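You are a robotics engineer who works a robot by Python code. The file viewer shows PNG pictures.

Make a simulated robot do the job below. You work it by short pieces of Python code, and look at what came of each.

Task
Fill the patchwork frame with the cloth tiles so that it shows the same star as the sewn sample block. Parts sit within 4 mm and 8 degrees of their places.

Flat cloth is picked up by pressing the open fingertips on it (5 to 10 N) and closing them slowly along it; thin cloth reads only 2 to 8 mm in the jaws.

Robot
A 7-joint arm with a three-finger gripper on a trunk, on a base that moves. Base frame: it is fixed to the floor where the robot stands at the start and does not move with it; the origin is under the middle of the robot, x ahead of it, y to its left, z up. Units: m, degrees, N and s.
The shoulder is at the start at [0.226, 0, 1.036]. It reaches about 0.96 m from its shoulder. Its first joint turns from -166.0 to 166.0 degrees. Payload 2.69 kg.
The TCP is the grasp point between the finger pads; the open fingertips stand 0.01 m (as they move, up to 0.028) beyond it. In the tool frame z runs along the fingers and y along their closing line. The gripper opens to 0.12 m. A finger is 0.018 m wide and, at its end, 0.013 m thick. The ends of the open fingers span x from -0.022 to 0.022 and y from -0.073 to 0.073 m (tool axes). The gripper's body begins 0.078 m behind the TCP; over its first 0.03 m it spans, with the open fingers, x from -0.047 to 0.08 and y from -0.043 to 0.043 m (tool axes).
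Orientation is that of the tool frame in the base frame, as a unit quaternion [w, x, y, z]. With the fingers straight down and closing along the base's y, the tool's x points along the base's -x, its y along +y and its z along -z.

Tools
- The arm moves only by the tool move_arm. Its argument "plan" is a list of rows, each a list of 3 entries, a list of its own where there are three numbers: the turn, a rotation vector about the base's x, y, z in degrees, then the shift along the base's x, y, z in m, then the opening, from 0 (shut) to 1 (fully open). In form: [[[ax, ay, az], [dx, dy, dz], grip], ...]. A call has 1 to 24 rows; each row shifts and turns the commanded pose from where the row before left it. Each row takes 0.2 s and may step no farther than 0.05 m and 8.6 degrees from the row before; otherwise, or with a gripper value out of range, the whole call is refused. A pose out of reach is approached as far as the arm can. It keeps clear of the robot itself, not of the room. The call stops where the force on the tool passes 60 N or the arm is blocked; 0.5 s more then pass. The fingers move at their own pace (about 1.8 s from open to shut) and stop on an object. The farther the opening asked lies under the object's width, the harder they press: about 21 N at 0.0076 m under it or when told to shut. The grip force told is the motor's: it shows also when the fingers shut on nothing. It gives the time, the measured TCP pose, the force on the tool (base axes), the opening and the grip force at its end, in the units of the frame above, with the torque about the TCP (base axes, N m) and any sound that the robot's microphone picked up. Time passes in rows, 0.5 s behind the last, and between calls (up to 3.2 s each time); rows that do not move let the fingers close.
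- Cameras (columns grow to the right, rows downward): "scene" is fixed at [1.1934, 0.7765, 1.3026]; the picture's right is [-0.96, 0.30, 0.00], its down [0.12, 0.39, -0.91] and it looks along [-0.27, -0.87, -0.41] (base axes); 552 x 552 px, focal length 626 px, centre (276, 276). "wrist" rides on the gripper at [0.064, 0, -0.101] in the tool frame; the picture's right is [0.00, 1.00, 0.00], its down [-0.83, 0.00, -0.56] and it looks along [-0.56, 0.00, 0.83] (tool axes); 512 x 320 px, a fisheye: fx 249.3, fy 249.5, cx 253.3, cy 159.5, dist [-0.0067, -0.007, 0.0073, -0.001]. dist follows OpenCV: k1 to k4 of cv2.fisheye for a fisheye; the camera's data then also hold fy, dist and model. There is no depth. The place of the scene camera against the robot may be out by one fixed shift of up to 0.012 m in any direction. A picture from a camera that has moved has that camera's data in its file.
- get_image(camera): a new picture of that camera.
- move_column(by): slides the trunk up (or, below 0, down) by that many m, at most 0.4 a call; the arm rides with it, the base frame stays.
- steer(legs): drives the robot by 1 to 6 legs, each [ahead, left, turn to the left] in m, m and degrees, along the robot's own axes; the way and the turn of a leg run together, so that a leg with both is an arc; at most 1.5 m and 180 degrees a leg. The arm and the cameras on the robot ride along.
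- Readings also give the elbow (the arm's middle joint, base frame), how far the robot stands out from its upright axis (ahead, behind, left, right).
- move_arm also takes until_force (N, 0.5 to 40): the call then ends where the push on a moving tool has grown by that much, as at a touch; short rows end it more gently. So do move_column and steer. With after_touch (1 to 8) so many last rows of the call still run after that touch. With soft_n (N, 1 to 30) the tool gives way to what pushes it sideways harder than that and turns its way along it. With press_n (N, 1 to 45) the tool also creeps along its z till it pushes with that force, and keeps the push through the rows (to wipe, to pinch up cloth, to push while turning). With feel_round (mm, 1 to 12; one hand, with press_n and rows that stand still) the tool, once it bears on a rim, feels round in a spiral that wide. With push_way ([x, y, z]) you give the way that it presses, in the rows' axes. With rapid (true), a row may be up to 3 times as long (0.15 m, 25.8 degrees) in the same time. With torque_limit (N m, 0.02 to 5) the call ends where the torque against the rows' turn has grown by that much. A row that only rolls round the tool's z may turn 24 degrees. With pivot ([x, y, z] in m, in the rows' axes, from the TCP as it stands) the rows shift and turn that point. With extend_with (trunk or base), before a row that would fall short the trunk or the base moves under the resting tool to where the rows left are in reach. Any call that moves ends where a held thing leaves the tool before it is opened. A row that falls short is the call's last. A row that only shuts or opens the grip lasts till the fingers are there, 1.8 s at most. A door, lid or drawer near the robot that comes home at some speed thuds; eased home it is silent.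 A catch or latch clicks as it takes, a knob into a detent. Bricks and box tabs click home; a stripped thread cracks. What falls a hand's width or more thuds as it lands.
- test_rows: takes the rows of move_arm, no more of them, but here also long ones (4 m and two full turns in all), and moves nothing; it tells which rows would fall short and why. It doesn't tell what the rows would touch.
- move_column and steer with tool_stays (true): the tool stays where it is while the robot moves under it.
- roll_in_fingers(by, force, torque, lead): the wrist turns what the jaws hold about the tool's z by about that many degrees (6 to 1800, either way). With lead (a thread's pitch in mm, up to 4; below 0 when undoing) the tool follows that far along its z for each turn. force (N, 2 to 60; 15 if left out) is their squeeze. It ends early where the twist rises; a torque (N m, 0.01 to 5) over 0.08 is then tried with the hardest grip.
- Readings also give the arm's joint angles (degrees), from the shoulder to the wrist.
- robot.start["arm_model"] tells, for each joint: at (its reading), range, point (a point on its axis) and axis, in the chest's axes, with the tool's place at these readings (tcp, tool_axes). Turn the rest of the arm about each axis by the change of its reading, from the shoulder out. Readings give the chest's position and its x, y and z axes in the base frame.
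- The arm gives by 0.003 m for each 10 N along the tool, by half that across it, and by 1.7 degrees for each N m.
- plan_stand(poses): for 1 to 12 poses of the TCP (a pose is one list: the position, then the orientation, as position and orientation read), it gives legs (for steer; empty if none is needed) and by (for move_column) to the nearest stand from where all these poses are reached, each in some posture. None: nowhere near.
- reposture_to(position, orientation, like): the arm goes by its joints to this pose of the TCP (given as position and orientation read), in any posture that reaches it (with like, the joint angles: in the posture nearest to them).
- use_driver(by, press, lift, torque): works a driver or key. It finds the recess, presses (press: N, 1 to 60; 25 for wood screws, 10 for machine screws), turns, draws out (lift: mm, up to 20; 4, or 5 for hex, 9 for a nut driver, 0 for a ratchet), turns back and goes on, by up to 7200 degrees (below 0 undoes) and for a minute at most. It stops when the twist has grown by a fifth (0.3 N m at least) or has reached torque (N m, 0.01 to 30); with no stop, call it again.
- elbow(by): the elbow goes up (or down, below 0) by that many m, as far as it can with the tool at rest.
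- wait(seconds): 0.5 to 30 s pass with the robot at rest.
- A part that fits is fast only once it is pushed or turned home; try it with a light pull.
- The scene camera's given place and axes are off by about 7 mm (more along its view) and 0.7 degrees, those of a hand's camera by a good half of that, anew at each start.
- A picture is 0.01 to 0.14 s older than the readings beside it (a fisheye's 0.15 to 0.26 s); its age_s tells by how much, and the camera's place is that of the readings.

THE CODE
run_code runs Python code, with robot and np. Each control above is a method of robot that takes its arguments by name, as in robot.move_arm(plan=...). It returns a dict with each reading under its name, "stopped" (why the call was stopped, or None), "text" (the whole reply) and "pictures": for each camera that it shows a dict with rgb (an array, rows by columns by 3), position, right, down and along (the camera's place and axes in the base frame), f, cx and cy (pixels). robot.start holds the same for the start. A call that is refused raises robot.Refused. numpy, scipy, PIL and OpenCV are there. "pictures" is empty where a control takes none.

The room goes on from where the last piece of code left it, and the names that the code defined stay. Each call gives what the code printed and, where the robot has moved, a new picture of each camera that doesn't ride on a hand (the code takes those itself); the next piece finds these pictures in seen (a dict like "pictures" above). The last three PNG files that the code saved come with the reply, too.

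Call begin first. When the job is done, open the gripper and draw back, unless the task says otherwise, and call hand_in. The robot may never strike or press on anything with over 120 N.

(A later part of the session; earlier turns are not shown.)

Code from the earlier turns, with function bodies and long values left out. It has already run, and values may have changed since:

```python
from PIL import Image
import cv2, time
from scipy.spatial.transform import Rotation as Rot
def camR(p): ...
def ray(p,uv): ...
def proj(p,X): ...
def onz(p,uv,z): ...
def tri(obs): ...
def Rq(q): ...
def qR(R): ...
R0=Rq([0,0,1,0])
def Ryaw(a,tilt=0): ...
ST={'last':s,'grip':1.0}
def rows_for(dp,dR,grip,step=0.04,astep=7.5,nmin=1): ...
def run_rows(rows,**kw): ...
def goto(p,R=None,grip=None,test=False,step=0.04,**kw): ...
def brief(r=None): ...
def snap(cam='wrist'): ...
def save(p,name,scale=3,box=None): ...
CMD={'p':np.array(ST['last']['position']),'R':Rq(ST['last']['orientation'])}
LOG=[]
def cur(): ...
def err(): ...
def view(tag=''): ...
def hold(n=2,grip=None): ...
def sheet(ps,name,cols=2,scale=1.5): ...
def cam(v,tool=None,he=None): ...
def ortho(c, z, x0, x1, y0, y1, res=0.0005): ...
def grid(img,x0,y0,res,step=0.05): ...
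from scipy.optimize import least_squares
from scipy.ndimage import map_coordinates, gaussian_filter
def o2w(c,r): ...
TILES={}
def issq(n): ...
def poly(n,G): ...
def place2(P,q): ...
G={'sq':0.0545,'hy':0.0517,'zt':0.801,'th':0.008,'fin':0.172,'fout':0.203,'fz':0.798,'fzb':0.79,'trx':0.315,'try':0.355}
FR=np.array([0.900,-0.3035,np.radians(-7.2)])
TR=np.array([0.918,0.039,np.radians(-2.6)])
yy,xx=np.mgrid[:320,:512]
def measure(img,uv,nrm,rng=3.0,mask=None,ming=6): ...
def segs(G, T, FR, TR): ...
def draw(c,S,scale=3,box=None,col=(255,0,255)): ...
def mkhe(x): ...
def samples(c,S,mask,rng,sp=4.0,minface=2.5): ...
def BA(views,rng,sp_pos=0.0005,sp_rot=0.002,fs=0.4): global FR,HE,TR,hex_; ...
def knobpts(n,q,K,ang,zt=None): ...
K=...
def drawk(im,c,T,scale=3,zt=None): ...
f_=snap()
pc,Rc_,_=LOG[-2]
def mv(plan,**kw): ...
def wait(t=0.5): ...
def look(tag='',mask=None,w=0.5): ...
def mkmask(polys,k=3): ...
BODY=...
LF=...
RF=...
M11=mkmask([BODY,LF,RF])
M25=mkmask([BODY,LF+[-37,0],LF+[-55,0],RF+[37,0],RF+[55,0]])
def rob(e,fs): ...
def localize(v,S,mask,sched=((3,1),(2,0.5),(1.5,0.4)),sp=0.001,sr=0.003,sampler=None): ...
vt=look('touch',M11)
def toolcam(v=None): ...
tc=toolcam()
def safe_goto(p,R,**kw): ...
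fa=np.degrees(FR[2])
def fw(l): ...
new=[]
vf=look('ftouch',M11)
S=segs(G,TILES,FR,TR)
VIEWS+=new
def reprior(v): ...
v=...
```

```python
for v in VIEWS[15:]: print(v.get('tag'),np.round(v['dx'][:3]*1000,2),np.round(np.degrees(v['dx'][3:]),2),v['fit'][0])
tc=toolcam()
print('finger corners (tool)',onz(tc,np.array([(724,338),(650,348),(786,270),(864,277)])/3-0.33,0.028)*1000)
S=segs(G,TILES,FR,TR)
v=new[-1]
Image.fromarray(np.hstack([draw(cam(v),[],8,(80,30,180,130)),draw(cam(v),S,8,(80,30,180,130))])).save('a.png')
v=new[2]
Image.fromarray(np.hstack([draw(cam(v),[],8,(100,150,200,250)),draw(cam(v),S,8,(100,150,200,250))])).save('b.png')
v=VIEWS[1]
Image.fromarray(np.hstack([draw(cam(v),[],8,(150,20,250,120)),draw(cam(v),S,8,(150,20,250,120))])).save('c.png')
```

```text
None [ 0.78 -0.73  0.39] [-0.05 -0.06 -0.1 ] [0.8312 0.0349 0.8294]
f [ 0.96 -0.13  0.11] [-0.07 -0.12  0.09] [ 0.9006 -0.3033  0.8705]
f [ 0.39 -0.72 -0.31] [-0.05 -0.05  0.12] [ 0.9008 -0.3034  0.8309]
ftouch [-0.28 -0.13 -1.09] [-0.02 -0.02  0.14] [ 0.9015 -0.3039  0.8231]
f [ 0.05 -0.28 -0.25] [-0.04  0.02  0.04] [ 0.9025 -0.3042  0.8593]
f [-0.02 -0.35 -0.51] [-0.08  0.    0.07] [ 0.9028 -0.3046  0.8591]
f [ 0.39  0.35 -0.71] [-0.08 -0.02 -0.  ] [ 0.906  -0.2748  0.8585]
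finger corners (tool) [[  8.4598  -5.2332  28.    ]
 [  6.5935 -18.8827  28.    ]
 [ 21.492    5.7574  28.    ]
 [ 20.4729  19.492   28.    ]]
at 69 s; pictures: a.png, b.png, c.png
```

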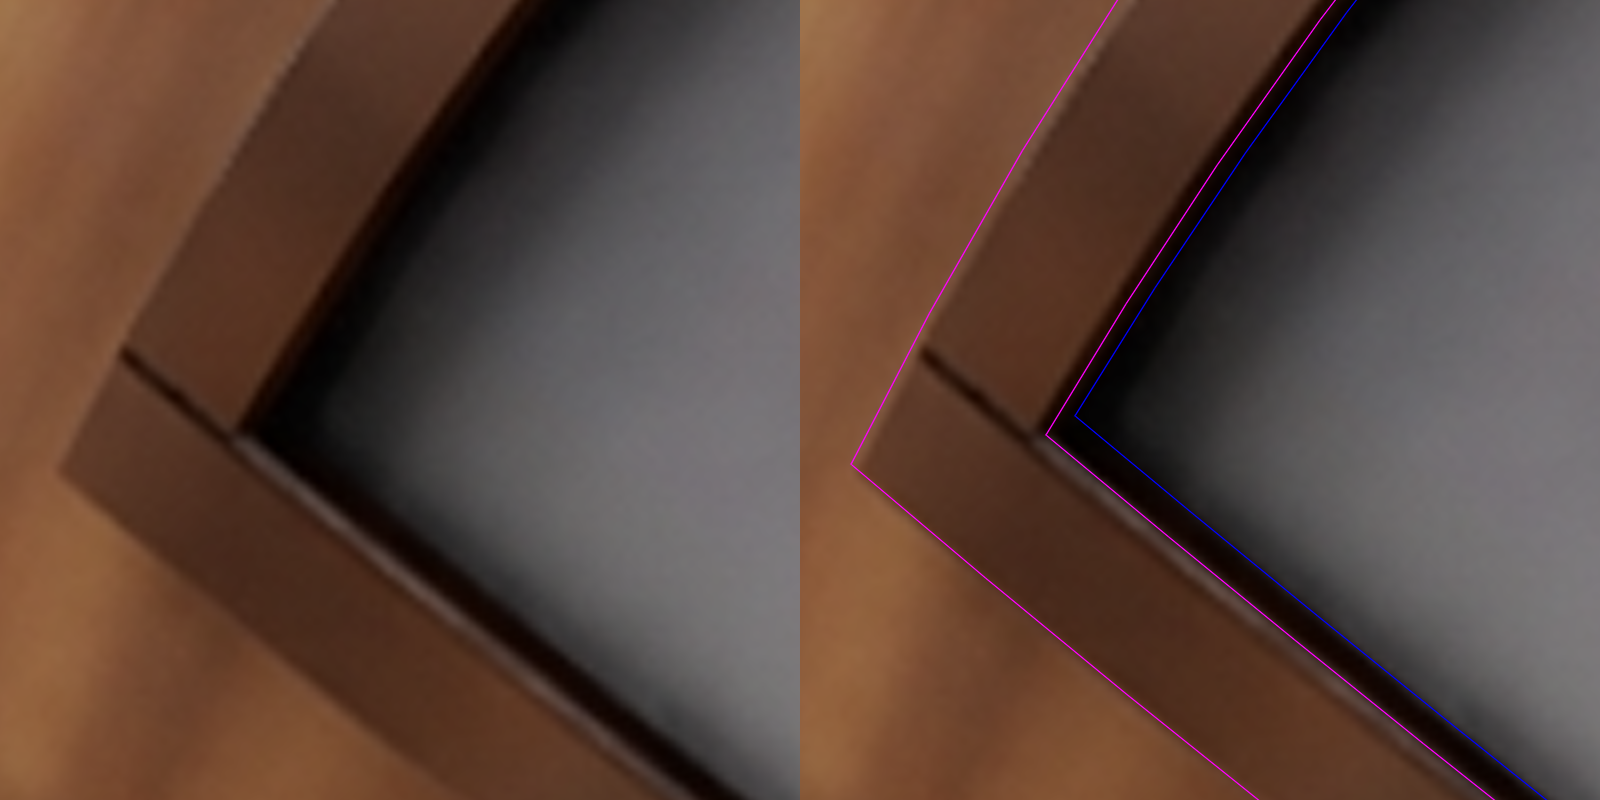

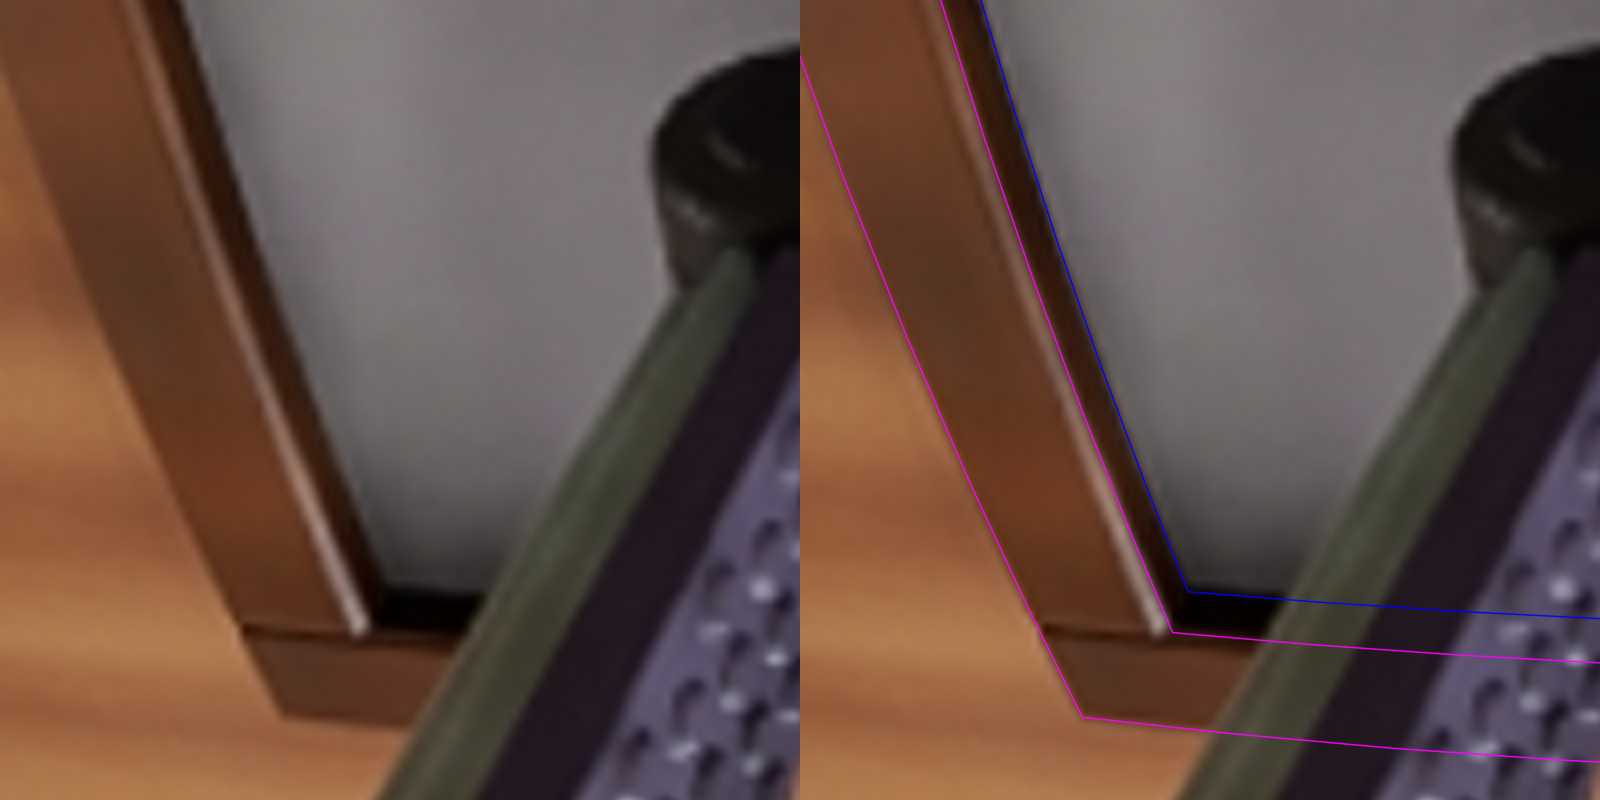

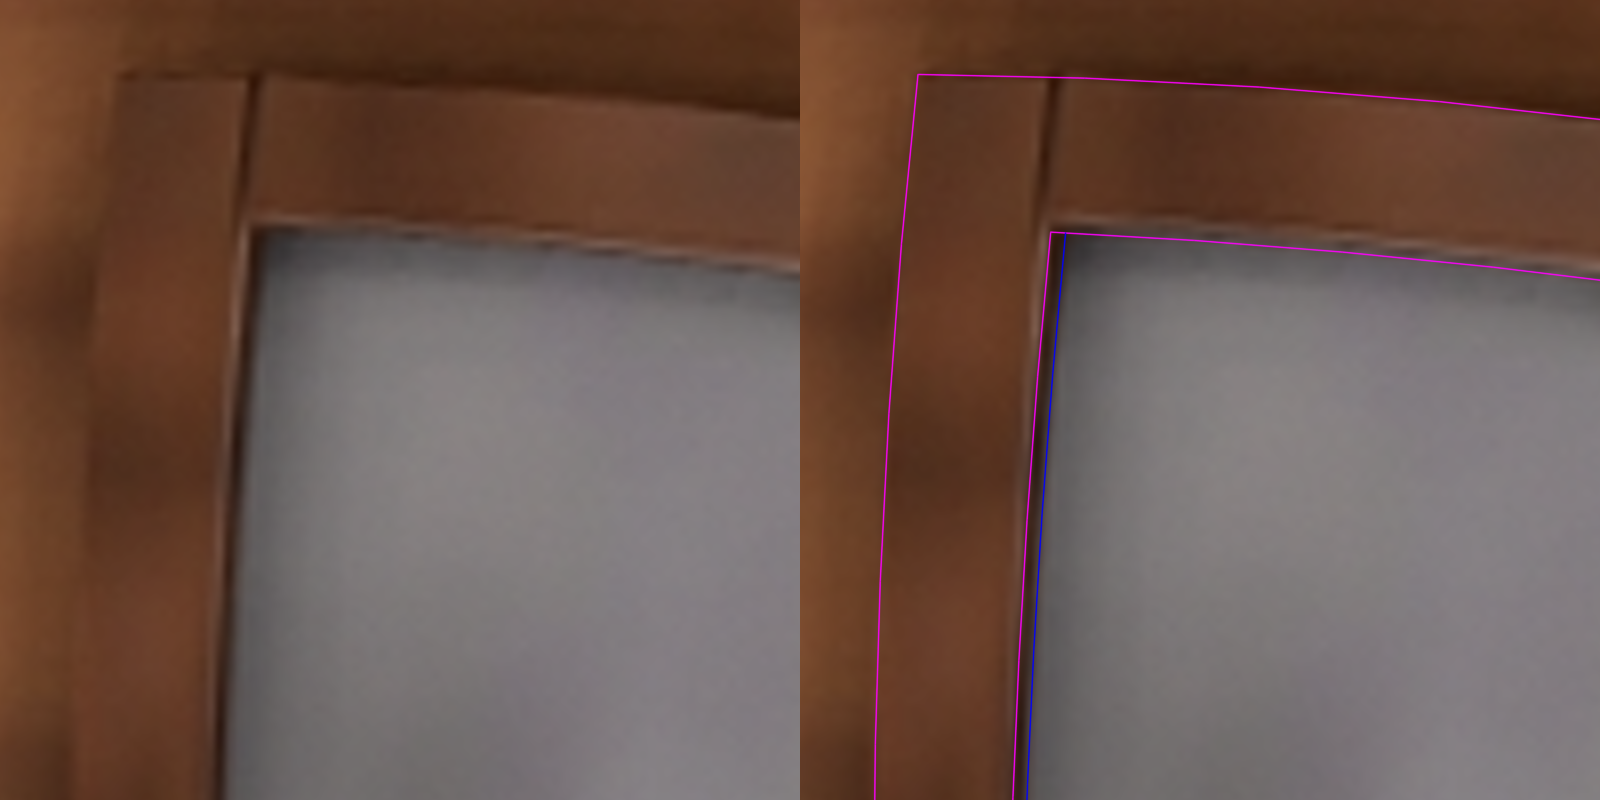

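```python
G['fin']=0.1693
KU=0.00215
def knob(n,q): return place2(np.array([[0 if issq(n) else KU,0]]),q)[0]
def wrap(a): return (a+180)%360-180
def yawof(R): return (R*R0.inv()).as_euler('ZYX',degrees=True)[0]
ONTRAY=dict(TILES); PLACED={}
ZT_F=G['fzb']+G['th']     # tile tops in the frame
def tsegs(n,q,z):
    P=place2(poly(n,G),q); return [(n,np.array([*P[i],z]),np.array([*P[(i+1)%len(P)],z]),'top',1) for i in range(len(P))]
def measure_in(img,uv,nr,rng,mask=None,ming=8):
    # nr points out of the tile; first strong step away from the inside colour
    s_=np.arange(-rng-2,rng+1.01,0.25); tg=np.stack([-nr[:,1],nr[:,0]],1); prof=0
    for o in (-1,0,1):
        P=uv[:,None,:]+s_[None,:,None]*nr[:,None,:]+o*tg[:,None,:]
        prof=prof+np.stack([map_coordinates(img[...,c],[P[...,1],P[...,0]],order=1,mode='nearest') for c in range(3)],-1)/3
    cin=prof[:,:3].mean(1,keepdims=True); D=np.linalg.norm(prof-cin,axis=2)
    g=(D[:,6:]-D[:,:-6])/1.5; sg=s_[3:-3]
    gmax=g.max(1); pk=np.zeros_like(g,bool); pk[:,1:-1]=(g[:,1:-1]>=g[:,:-2])&(g[:,1:-1]>g[:,2:])&(g[:,1:-1]>np.maximum(0.4*gmax[:,None],ming))
    ok=pk.any(1); i=pk.argmax(1); ar=np.arange(len(i)); gm=g[ar,i]
    w=np.clip(g-0.6*gm[:,None],0,None)*(np.abs(sg[None]-sg[i][:,None])<1.1)
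    d=(w*sg).sum(1)/np.maximum(w.sum(1),1e-9)
    ok&=np.abs(d)<rng+0.2
    ok&=(uv[:,0]>3)&(uv[:,0]<508)&(uv[:,1]>3)&(uv[:,1]<316)
    if mask is not None:
        for o in (0,-rng-1):
            q=uv+o*nr; ok&=mask[np.clip(q[:,1].round().astype(int),0,319),np.clip(q[:,0].round().astype(int),0,511)]==0
    return d,ok,gm
def top_samples(c,V,mask,rng,sp=2.5):
    # V: ccw 3D vertices of a top face
    img=c['rgb'].astype(np.float32); I=[];T=[];UV=[];N=[]; cen=proj(c,V.mean(0))[0]
    for i in range(len(V)):
        A=V[i];e=V[(i+1)%len(V)]-A; ab=proj(c,[A,A+e]); m=int(np.linalg.norm(ab[1]-ab[0])/sp)
        if m<3: continue
        lo=0.06 if len(V)==4 else 0.11
        t=np.linspace(lo,1-lo,m); X=A+t[:,None]*e; uv=proj(c,X); tg=proj(c,X+e*0.01)-uv; tg/=np.linalg.norm(tg,axis=1,keepdims=True); nr=np.stack([-tg[:,1],tg[:,0]],1)
        if ((uv-cen)*nr).sum()<0: nr=-nr
        I+=[i]*m;T.append(t);UV.append(uv);N.append(nr)
    if not I: return np.zeros(0,int),np.zeros(0),np.zeros((0,2)),np.zeros((0,2))
    I=np.array(I);T=np.concatenate(T);UV=np.concatenate(UV);N=np.concatenate(N)
    d,ok,gm=measure_in(img,UV,N,rng,mask)
    return I[ok],T[ok],(UV+d[:,None]*N)[ok],N[ok]
def onpoly(V,I,T): return V[I]+T[:,None]*(V[(I+1)%len(V)]-V[I])
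def verts(n,q,z): P=place2(poly(n,G),q); return np.column_stack([P,np.full(len(P),z)])
def knobmask(c,T,z,M):
    M=M.copy(); a=np.linspace(0,2*np.pi,12)
    for n,q in T.items():
        uv=np.vstack([proj(c,knobpts(n,q,K,a,z)),proj(c,knobpts(n,q,K*[1,0,1],a,z))])
        if np.abs(uv).max()<2000: cv2.fillConvexPoly(M,cv2.convexHull(np.int32(np.round(uv))),1)
    return M
def look(tag='',mask=None,w=0.5):
    if w: wait(w)
    p=robot.get_image(camera='wrist')['pictures']['wrist']
    p['cmd']=(CMD['p'].copy(),CMD['R']); p['read']=ST['last']; p['tag']=tag
    if mask is not None: p['mask']=mask
    reprior(p); return p
def loc_tray(v,mask):
    return localize(v,segs(G,ONTRAY,FR,TR),mask,sp=0.0007,sr=0.002)
def nudge(dp,dyaw=0,grip=None,**kw):
    return run_rows(rows_for(np.array(dp,float),Rot.from_euler('z',dyaw,degrees=True),ST['grip'] if grip is None else grip,step=0.01,astep=4),**kw)
PSI={'v':fa+135}
def travel(p,psi,grip=None,test=False,step=0.035):
    # psi is unwrapped, so that the wrist turns the allowed way round
    p0,Rc=cur(); grip=ST['grip'] if grip is None else grip
    y0=PSI['v']+wrap(yawof(Rc)-PSI['v']); dy=psi-y0
    Rz=Rot.from_euler('z',dy,degrees=True); fix=(Ryaw(psi)*(Rz*Rc).inv())
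    n=int(max(1,np.ceil(np.linalg.norm(np.array(p)-p0)/step),np.ceil(abs(dy)/8.0)))
    rows=[[[0.,0.,float(dy/n)],[float(x) for x in (np.array(p)-p0)/n],float(grip)] for i in range(n)]
    if np.linalg.norm(fix.as_rotvec(degrees=True))>0.05: rows+=rows_for(np.zeros(3),fix,grip)
    if test:
        m=int(np.ceil(n/20)); rr=[[[0.,0.,float(dy/20)],[float(x) for x in (np.array(p)-p0)/20],float(grip)]]*20
        return robot.test_rows(plan=rr)['text']
    r=run_rows(rows); PSI['v']=psi; return r
def stravel(p,psi,**kw):
    tt=travel(p,psi,test=True)
    if 'every row' not in tt: raise RuntimeError(tt)
    r=travel(p,psi,**kw)
    if r['stopped']: raise RuntimeError(r['stopped'])
    return r
ZTR=0.875; ZG=G['zt']+0.0285+0.0018
def approach(n,psi):
    kx=knob(n,ONTRAY[n])
    if CMD['p'][2]<ZTR-0.005: nudge([0,0,ZTR-CMD['p'][2]])
    stravel([*kx,ZTR],psi,grip=0.2)
    for z,tol in ((0.846,0.002),(ZG+0.002,0.0006),(ZG,0.0004),(ZG,0.0004),(ZG,0.0004)):
        if z==0.846: p=np.array(ST['last']['position']); dy=0
        else:
            v=look('p',M25); L=loc_tray(v,M25); p=v['fit'][0]; dy=wrap(psi-yawof(v['fit'][1]))
            e=np.array([*kx,z])-p; print('  at',np.round(p,4),'err',np.round(e*1000,1),'dy',round(dy,2),L['n'],L['med'])
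            if np.abs(e).max()<tol and z==ZG: return v
        e=np.array([*kx,z])-p
        if z==ZG+0.002 and np.abs(e[:2]).max()>0.001: nudge([e[0],e[1],0],dy); e[:2]=0; dy=0
        r=nudge(e,dy if abs(dy)>0.3 else 0,**({'until_force':6} if z<0.84 and e[2]<-0.001 else {}))
        if r['stopped']: raise RuntimeError('touch on approach')
    v=look('p',M25); L=loc_tray(v,M25); print('  last',np.round((np.array([*kx,ZG])-v['fit'][0])*1000,1)); return v
print(ZG,ZT_F)
v=approach('S1',np.degrees(ONTRAY['S1'][2])+90); brief()
Image.fromarray(drawk(draw(cam(v),segs(G,ONTRAY,FR,TR)),cam(v),{'S1':ONTRAY['S1']})).save('a.png')
```

```text
0.826821568937123 0.8031396088335101
  at [ 0.8781 -0.018   0.8472] err [  0.1   0.9 -18.4] dy -0.07 584 0.16
  at [ 0.8786 -0.0162  0.8285] err [-0.4 -0.9 -1.7] dy -0.04 577 0.19
  at [ 0.8782 -0.0171  0.827 ] err [-0.  -0.  -0.2] dy -0.03 580 0.19
t 76.8 p [0.8784, -0.0163, 0.828] ypr [57.5  0.1 -0.1] F [-0.2, 0.2, 2.2] w 0.0241 ff 0.1 J [-77.7, 90.1, 85.2, 131.1, 86.9, 93.5, 68.8] elb [0.6385, 0.2556, 1.0377]
at 77 s; pictures: scene, a.png
```

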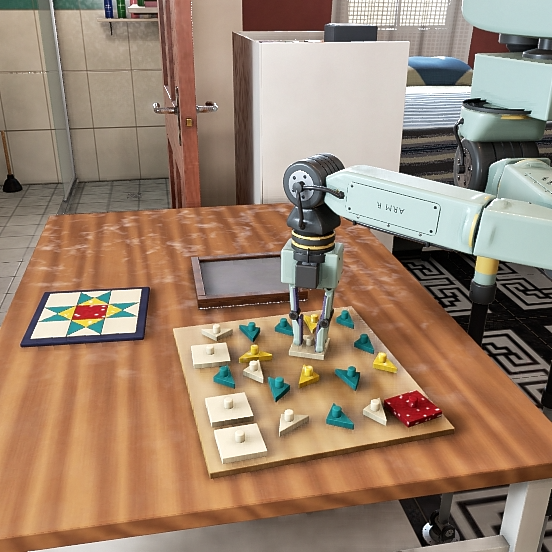

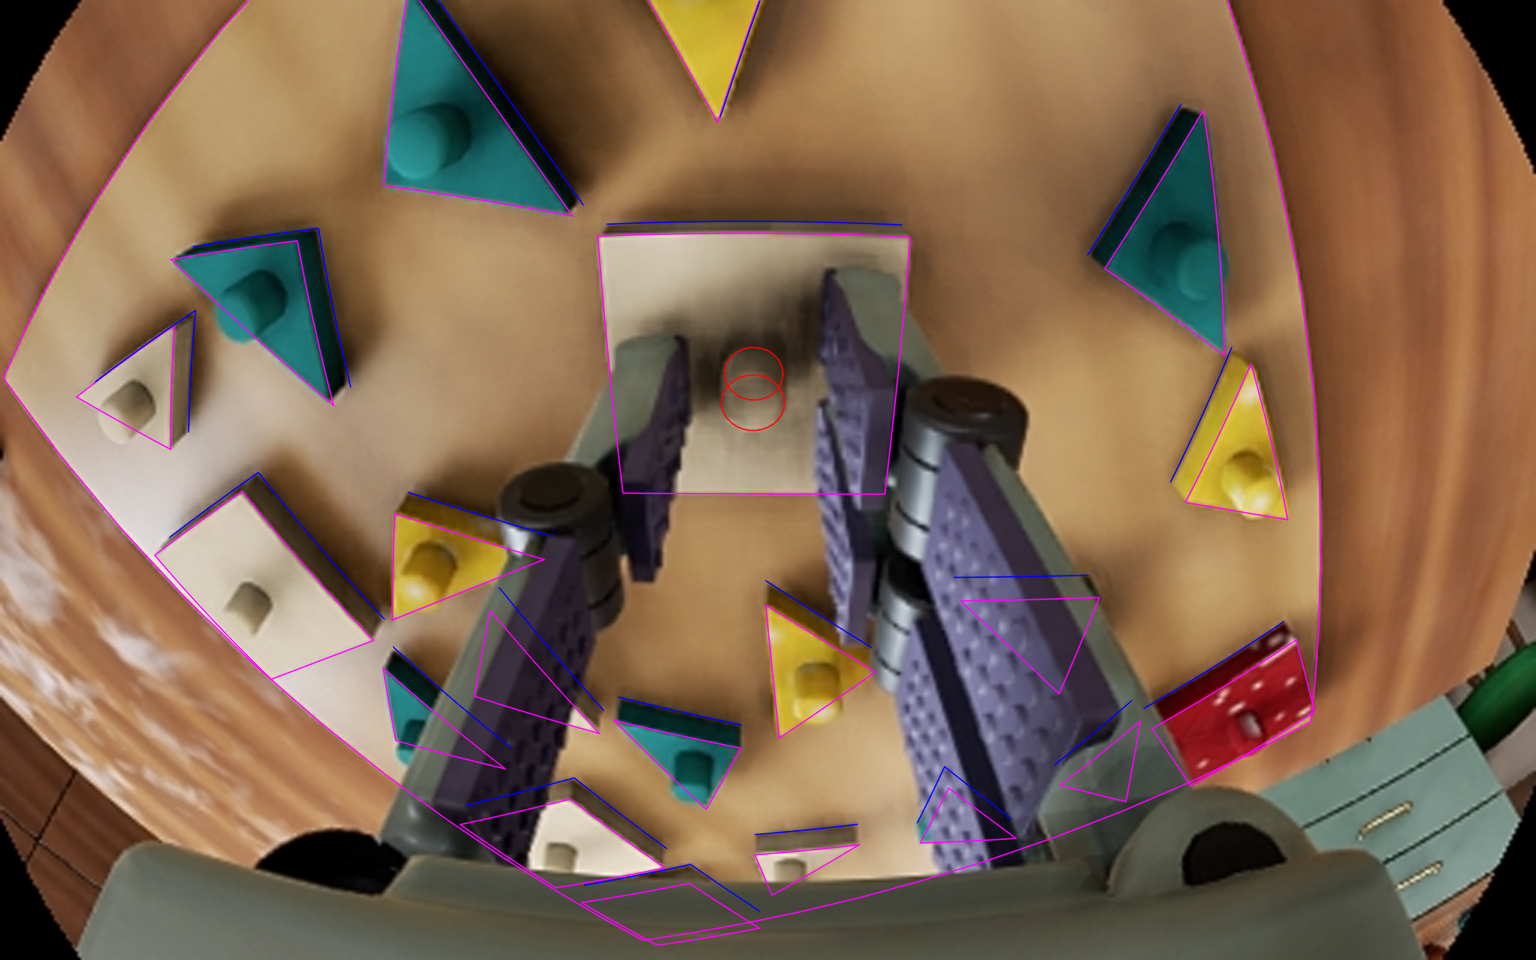

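```python
print([ (np.round(l[0][2],4),l[2]['force']) for l in LOG[-6:]])
wait(1); brief()
nudge([0,0,0.001]); wait(1); brief()
v=look('p',M25); print(loc_tray(v,M25),v['fit'][0])
```

```text
[(np.float64(0.86), [0.4, -0.4, -0.3]), (np.float64(0.875), [-0.4, 0.2, 1.1]), (np.float64(0.875), [-0.8, 0.3, -0.6]), (np.float64(0.8475), [-0.1, -0.4, -0.9]), (np.float64(0.8291), [0.1, -0.3, -0.2]), (np.float64(0.8274), [0.0, 0.1, 1.7])]
t 77.8 p [0.8784, -0.0163, 0.828] ypr [57.5  0.1 -0.1] F [-0.5, -0.3, 4.2] w 0.0241 ff 0.1 J [-77.7, 90.1, 85.2, 131.1, 86.9, 93.5, 68.8] elb [0.6385, 0.2556, 1.0377]
t 79.1 p [0.8784, -0.0163, 0.828] ypr [57.5  0.1 -0.1] F [-0.1, 1.0, 5.6] w 0.0241 ff 0.0 J [-77.7, 90.1, 85.2, 131.1, 86.9, 93.5, 68.7] elb [0.6385, 0.2556, 1.0377]
{'d': array([-0.25, -0.9 , -1.02]), 'r': array([ 0.03, -0.04,  0.05]), 'n': 576, 'med': np.float64(0.2)} [ 0.8781 -0.0172  0.827 ]
at 80 s; pictures: scene
```

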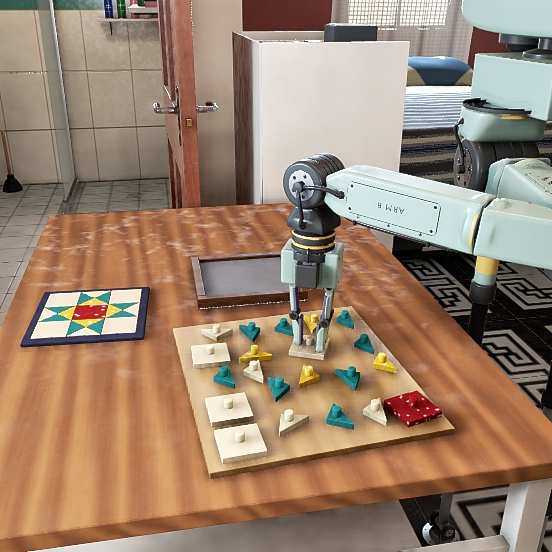

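```python
for i in range(4):
    nudge([0,0,0.001]); r=wait(0.5); v=look('p',M25,w=0); L=loc_tray(v,M25); print(np.round(CMD['p'],4),r['position'],r['force'],v['fit'][0],r['chest position'])
    if v['fit'][0][2]>0.8285: break
for i in range(3):
    r=wait(1); v=look('p',M25,w=0); L=loc_tray(v,M25); print(np.round(CMD['p'],4),r['position'],r['force'],v['fit'][0],r['chest position'])
```

```text
[ 0.8794 -0.0167  0.8294] [0.8801, -0.017, 0.8272] [0.0, 0.6, 0.0] [ 0.8791 -0.0175  0.827 ] [0.4236, -0.0908, 1.0356]
[ 0.8794 -0.0167  0.8304] [0.8788, -0.0164, 0.8298] [-0.3, 0.0, 0.2] [ 0.8793 -0.0165  0.8285] [0.4236, -0.0908, 1.0356]
[ 0.8794 -0.0167  0.8304] [0.8788, -0.0164, 0.8298] [0.0, 0.6, -0.4] [ 0.8793 -0.0166  0.8285] [0.4236, -0.0908, 1.0356]
[ 0.8794 -0.0167  0.8304] [0.8788, -0.0164, 0.8298] [-0.2, 0.2, 0.2] [ 0.8793 -0.0166  0.8285] [0.4236, -0.0908, 1.0356]
[ 0.8794 -0.0167  0.8304] [0.8788, -0.0164, 0.8298] [0.0, 1.0, 0.2] [ 0.8793 -0.0166  0.8285] [0.4236, -0.0908, 1.0356]
at 85 s; pictures: scene
```

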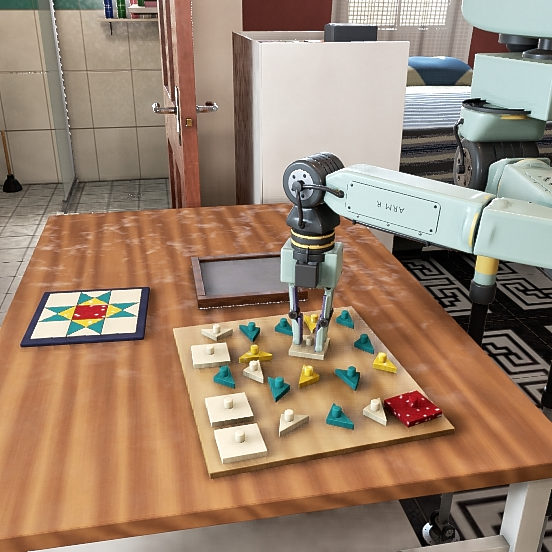

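```python
ZG=0.8287
def close():
    return mv([[[0,0,0],[0,0,0],g] for g in (0.16,0.125,0.09,0.06,0.03,0.0,0.0)])
vb=v
r=close(); brief(); v1=look('g',M11); print(loc_tray(v1,M11),v1['fit'][0])
nudge([0,0,0.03]); v2=look('g',M11); brief()
sheet([x['rgb'][50:210,170:340] for x in (vb,v1,v2)],'a.png',cols=3,scale=3.6)
```

```text
t 86.8 p [0.8788, -0.0164, 0.8297] ypr [57.5  0.  -0.3] F [-0.1, 0.6, 0.1] w 0.0113 ff 14.7 J [-77.7, 90.2, 85.0, 130.9, 86.7, 93.5, 68.9] elb [0.6366, 0.252, 1.0416]
{'d': array([ 0.52, -0.11, -1.32]), 'r': array([ 0.  , -0.03,  0.04]), 'n': 609, 'med': np.float64(0.19)} [ 0.8793 -0.0165  0.8284]
t 88.8 p [0.8795, -0.0177, 0.8594] ypr [57.5  0.  -0.3] F [-0.3, 0.2, -0.1] w 0.0113 ff 15.0 J [-77.4, 92.3, 80.8, 130.3, 82.4, 95.4, 68.7] elb [0.6384, 0.2479, 1.0551]
at 89 s; pictures: scene, a.png
```

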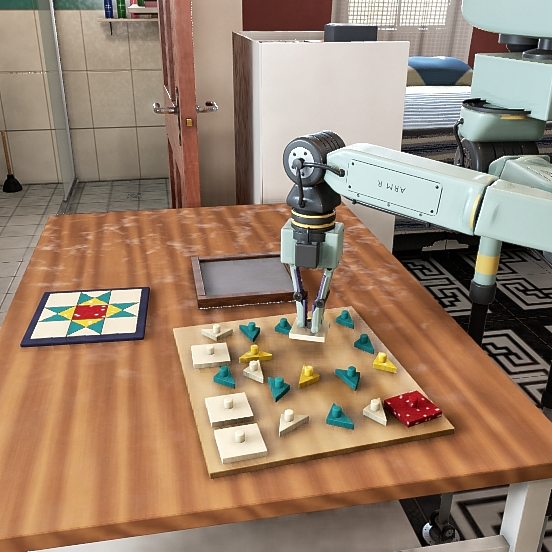

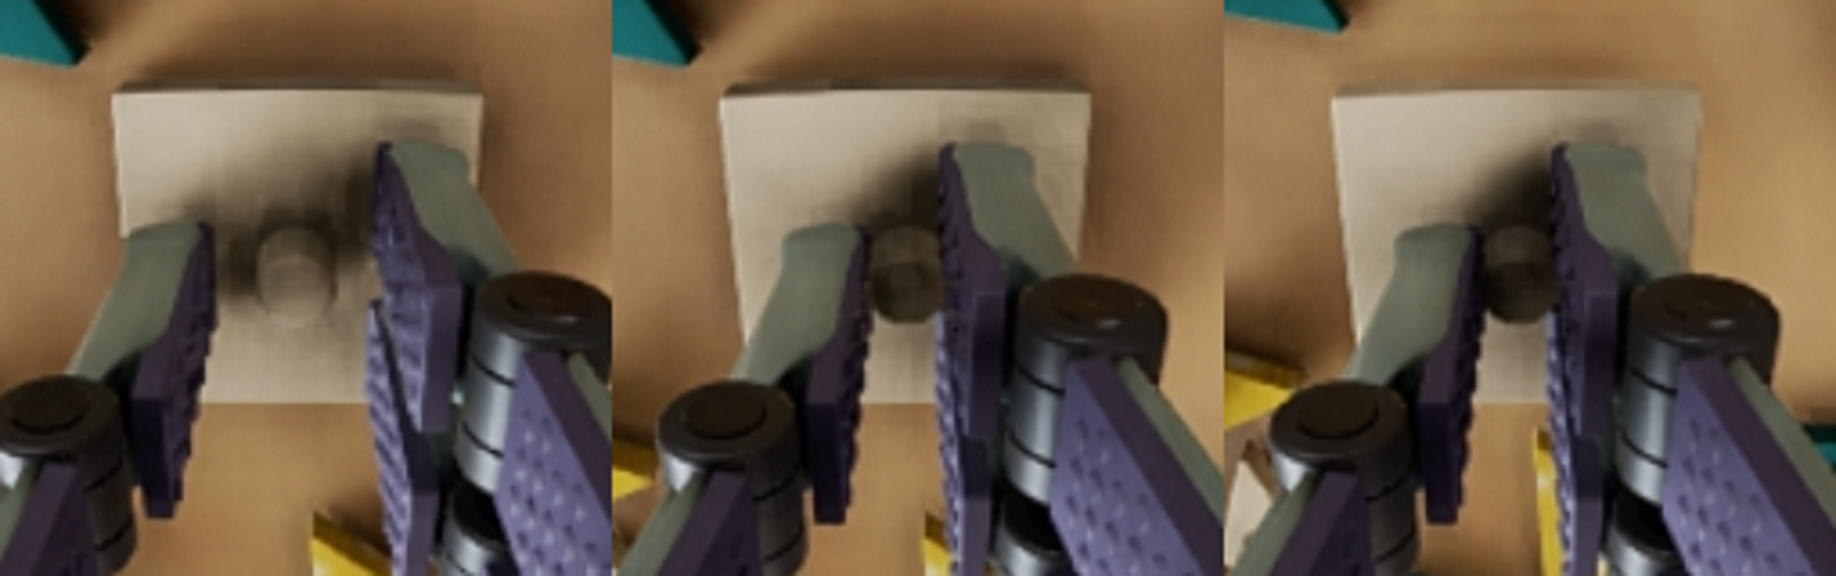

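```python
del ONTRAY['S1']
HELD={}
def hverts(n,h,dz=0):
    # h = x,y,z,roll,pitch,yaw of the tile's top (origin at the knob's foot) in the upright hand frame; returns tool-frame vertices
    P=poly(n,G)-[0 if issq(n) else KU,0]; V=np.column_stack([P,np.full(len(P),dz)])
    return R0.inv().apply(Rot.from_euler('xyz',h[3:]).apply(V)+h[:3])
def set_held(n,q,v):
    p,R=v['fit']; RH=R*R0.inv(); k=RH.inv().apply(np.array([*knob(n,q),G['zt']])-p)
    h=np.array([k[0],k[1],k[2],0,0,np.radians(wrap(np.degrees(q[2])-yawof(R)))])
    HELD.clear(); HELD.update(n=n,h0=h.copy(),h=h.copy())
def fit_held(v,sched=((3,1),(2,0.5),(1.5,0.3)),st=0.6):
    n=HELD['n']; h=HELD['h'].copy(); h0=HELD['h0']; c=toolcam(v); sig=np.array([0.001,0.001,0.0003,np.radians(st),np.radians(st),0.1])
    for rng,fs in sched:
        I,T,uv,nr=top_samples(c,hverts(n,h),M11,rng,sp=2)
        ef=lambda h:((proj(c,onpoly(hverts(n,h),I,T))-uv)*nr).sum(1)
        o=least_squares(lambda h:np.concatenate([rob(ef(h),fs)*0.7,(h-h0)/sig]),h,x_scale=0.001); h=o.x
    HELD['h']=h; HELD['pts']=uv
    return 'held xyz %s rpy %s n %s med %.2f'%(np.round(h[:3]*1000,2),np.round(np.degrees(h[3:]),2),np.bincount(I),np.median(abs(ef(h))))
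def heldmask(v,M=None):
    c=toolcam(v); n=HELD['n']; uv=[]
    for dz in (0,-0.0095):
        V=hverts(n,HELD['h'],dz)
        for t in (0,.25,.5,.75): uv.append(proj(c,V+t*(np.roll(V,-1,0)-V)))
    m=np.zeros((320,512),np.uint8); cv2.fillConvexPoly(m,cv2.convexHull(np.int32(np.round(np.vstack(uv)))),1)
    return (M11 if M is None else M)|cv2.dilate(m,np.ones((5,5),np.uint8))
def pl(im,c,V,scale,col,closed=True):
    for i in range(len(V)):
        uv=(proj(c,V[i]+np.linspace(0,1,10)[:,None]*(V[(i+1)%len(V)]-V[i]))+0.5)*scale-0.5
        cv2.polylines(im,[np.int32(uv*16)],False,col,1,cv2.LINE_AA,4)
set_held('S1',TILES['S1'],v1); print(HELD['h0'])
print(fit_held(v1)); print(fit_held(v2))
nudge([0,0,ZTR-CMD['p'][2]])
stravel([*fw([0,0]),ZTR],fa+90); nudge([0,0,-0.015])
v3=look('h'); print(fit_held(v3))
def loc_frame0(v):
    return localize(v,segs(G,ONTRAY,FR,TR),heldmask(v),sp=0.0007,sr=0.002)
print(loc_frame0(v3))
rec=[]
for d in ([0,0,-5],[0,0,-5],[0,0,-5],[0,0,-5],[1,0,0],[1,0,0],[0,1,0],[0,1,0],[-1,0,0],[0,-1,0],[0,0,0],[0,0,10],[0,0,-10],[0,0,10],[0,0,-10],[0,0,0]):
    nudge(np.array(d)/1000); v=look(); L=loc_frame0(v)
    print(d,'vis-cmd',np.round((v['fit'][0]-CMD['p'])*1000,2),'read-cmd',np.round((np.array(v['read']['position'])-CMD['p'])*1000,1),np.round((v['fit'][1]*CMD['R'].inv()).as_rotvec(degrees=True),2),v['read']['chest position'],v['read']['joint angles'])
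im=draw(cam(v),segs(G,ONTRAY,FR,TR)); pl(im,toolcam(v),hverts('S1',HELD['h']),3,(0,255,0)); Image.fromarray(im).save('a.png')
```

```text
[-0.0011  0.0007 -0.0319  0.      0.     -1.5718]
held xyz [ -1.12   0.29 -31.73] rpy [  0.07  -0.1  -89.25] n [28  8 16 51] med 0.10
held xyz [ -1.03   0.26 -31.89] rpy [  0.45  -0.15 -88.76] n [28  6 14 50] med 0.16
held xyz [ -1.14   0.28 -31.74] rpy [  0.08  -0.2  -88.93] n [28  7 16 41] med 0.12
{'d': array([ 0.28, -0.53,  0.16]), 'r': array([-0.06,  0.03, -0.04]), 'n': 384, 'med': np.float64(0.18)}
[0, 0, -5] vis-cmd [-1.83  0.39 -1.4 ] read-cmd [-2.   0.2 -1.9] [-0.01 -0.1  -0.34] [0.4246, -0.0906, 1.0317] [-30.1, 100.1, 87.4, 117.0, 79.9, 87.8, 10.6]
[0, 0, -5] vis-cmd [-1.33  0.21 -1.65] read-cmd [-1.5  0.3 -1.7] [ 0.01 -0.12 -0.32] [0.4246, -0.0906, 1.0317] [-30.1, 99.8, 88.0, 117.1, 80.4, 87.4, 10.6]
[0, 0, -5] vis-cmd [-1.21  0.47 -1.63] read-cmd [-1.6  1.2 -1.6] [ 0.01 -0.1  -0.34] [0.4246, -0.0906, 1.0317] [-30.1, 99.5, 88.5, 117.2, 81.0, 87.0, 10.5]
[0, 0, -5] vis-cmd [-1.47 -0.41 -0.73] read-cmd [-1.  -0.9  0.1] [ 0.01 -0.1  -0.35] [0.4246, -0.0906, 1.0317] [-29.9, 99.2, 89.0, 117.2, 81.4, 86.7, 10.3]
[1, 0, 0] vis-cmd [-1.58 -0.69 -0.82] read-cmd [-1.6 -1.1 -0.1] [ 0.   -0.14 -0.35] [0.4246, -0.0906, 1.0317] [-29.8, 99.2, 89.0, 117.0, 81.5, 86.7, 10.5]
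[1, 0, 0] vis-cmd [-1.23 -0.11 -0.93] read-cmd [-1.4  0.8 -1. ] [ 0.02 -0.07 -0.34] [0.4246, -0.0906, 1.0317] [-29.9, 99.2, 89.1, 116.9, 81.5, 86.7, 10.7]
[0, 1, 0] vis-cmd [-0.9  -0.06 -0.97] read-cmd [-0.8 -0.4 -0.3] [ 0.02 -0.05 -0.35] [0.4246, -0.0906, 1.0317] [-30.0, 99.2, 89.1, 116.9, 81.5, 86.7, 10.8]
[0, 1, 0] vis-cmd [-1.49  0.21 -0.99] read-cmd [-1.8  1.2 -0.9] [ 0.01 -0.04 -0.35] [0.4246, -0.0906, 1.0317] [-30.2, 99.2, 89.0, 117.1, 81.5, 86.7, 10.8]
[-1, 0, 0] vis-cmd [-0.51  0.17 -1.  ] read-cmd [-0.8  1.2 -0.9] [ 0.02 -0.04 -0.36] [0.4246, -0.0906, 1.0317] [-30.2, 99.2, 89.0, 117.1, 81.5, 86.7, 10.8]
[0, -1, 0] vis-cmd [-0.81  0.03 -2.09] read-cmd [-0.2  0.3 -1.7] [ 0.02 -0.05 -0.35] [0.4246, -0.0906, 1.0317] [-30.1, 99.1, 89.2, 117.1, 81.6, 86.6, 10.7]
[0, 0, 0] vis-cmd [-0.84  0.05 -2.07] read-cmd [-0.2  0.3 -1.7] [ 0.01 -0.06 -0.34] [0.4246, -0.0906, 1.0317] [-30.1, 99.1, 89.2, 117.1, 81.6, 86.6, 10.7]
[0, 0, 10] vis-cmd [-1.06 -0.13 -1.38] read-cmd [-2.   0.2 -1.7] [ 0.01 -0.06 -0.34] [0.4247, -0.0906, 1.0317] [-30.2, 99.9, 88.0, 116.9, 80.4, 87.4, 10.8]
[0, 0, -10] vis-cmd [-1.44  0.32 -1.35] read-cmd [-2.3  1.  -1.1] [ 0.   -0.05 -0.34] [0.4246, -0.0906, 1.0317] [-30.1, 99.2, 89.1, 117.2, 81.5, 86.6, 10.6]
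[0, 0, 10] vis-cmd [-1.63  0.63 -0.81] read-cmd [-1.6  1.4 -0.6] [ 0.01 -0.04 -0.34] [0.4246, -0.0906, 1.0317] [-30.3, 100.0, 87.9, 117.1, 80.3, 87.3, 10.8]
[0, 0, -10] vis-cmd [-1.42  0.62 -1.22] read-cmd [-1.8  1.3 -0.4] [ 0.02 -0.05 -0.35] [0.4246, -0.0906, 1.0317] [-30.2, 99.3, 89.1, 117.3, 81.4, 86.6, 10.6]
[0, 0, 0] vis-cmd [-1.44  0.68 -1.24] read-cmd [-1.8  1.3 -0.5] [ 0.01 -0.05 -0.35] [0.4246, -0.0906, 1.0317] [-30.2, 99.3, 89.1, 117.3, 81.4, 86.6, 10.6]
at 110 s; pictures: scene, a.png
```

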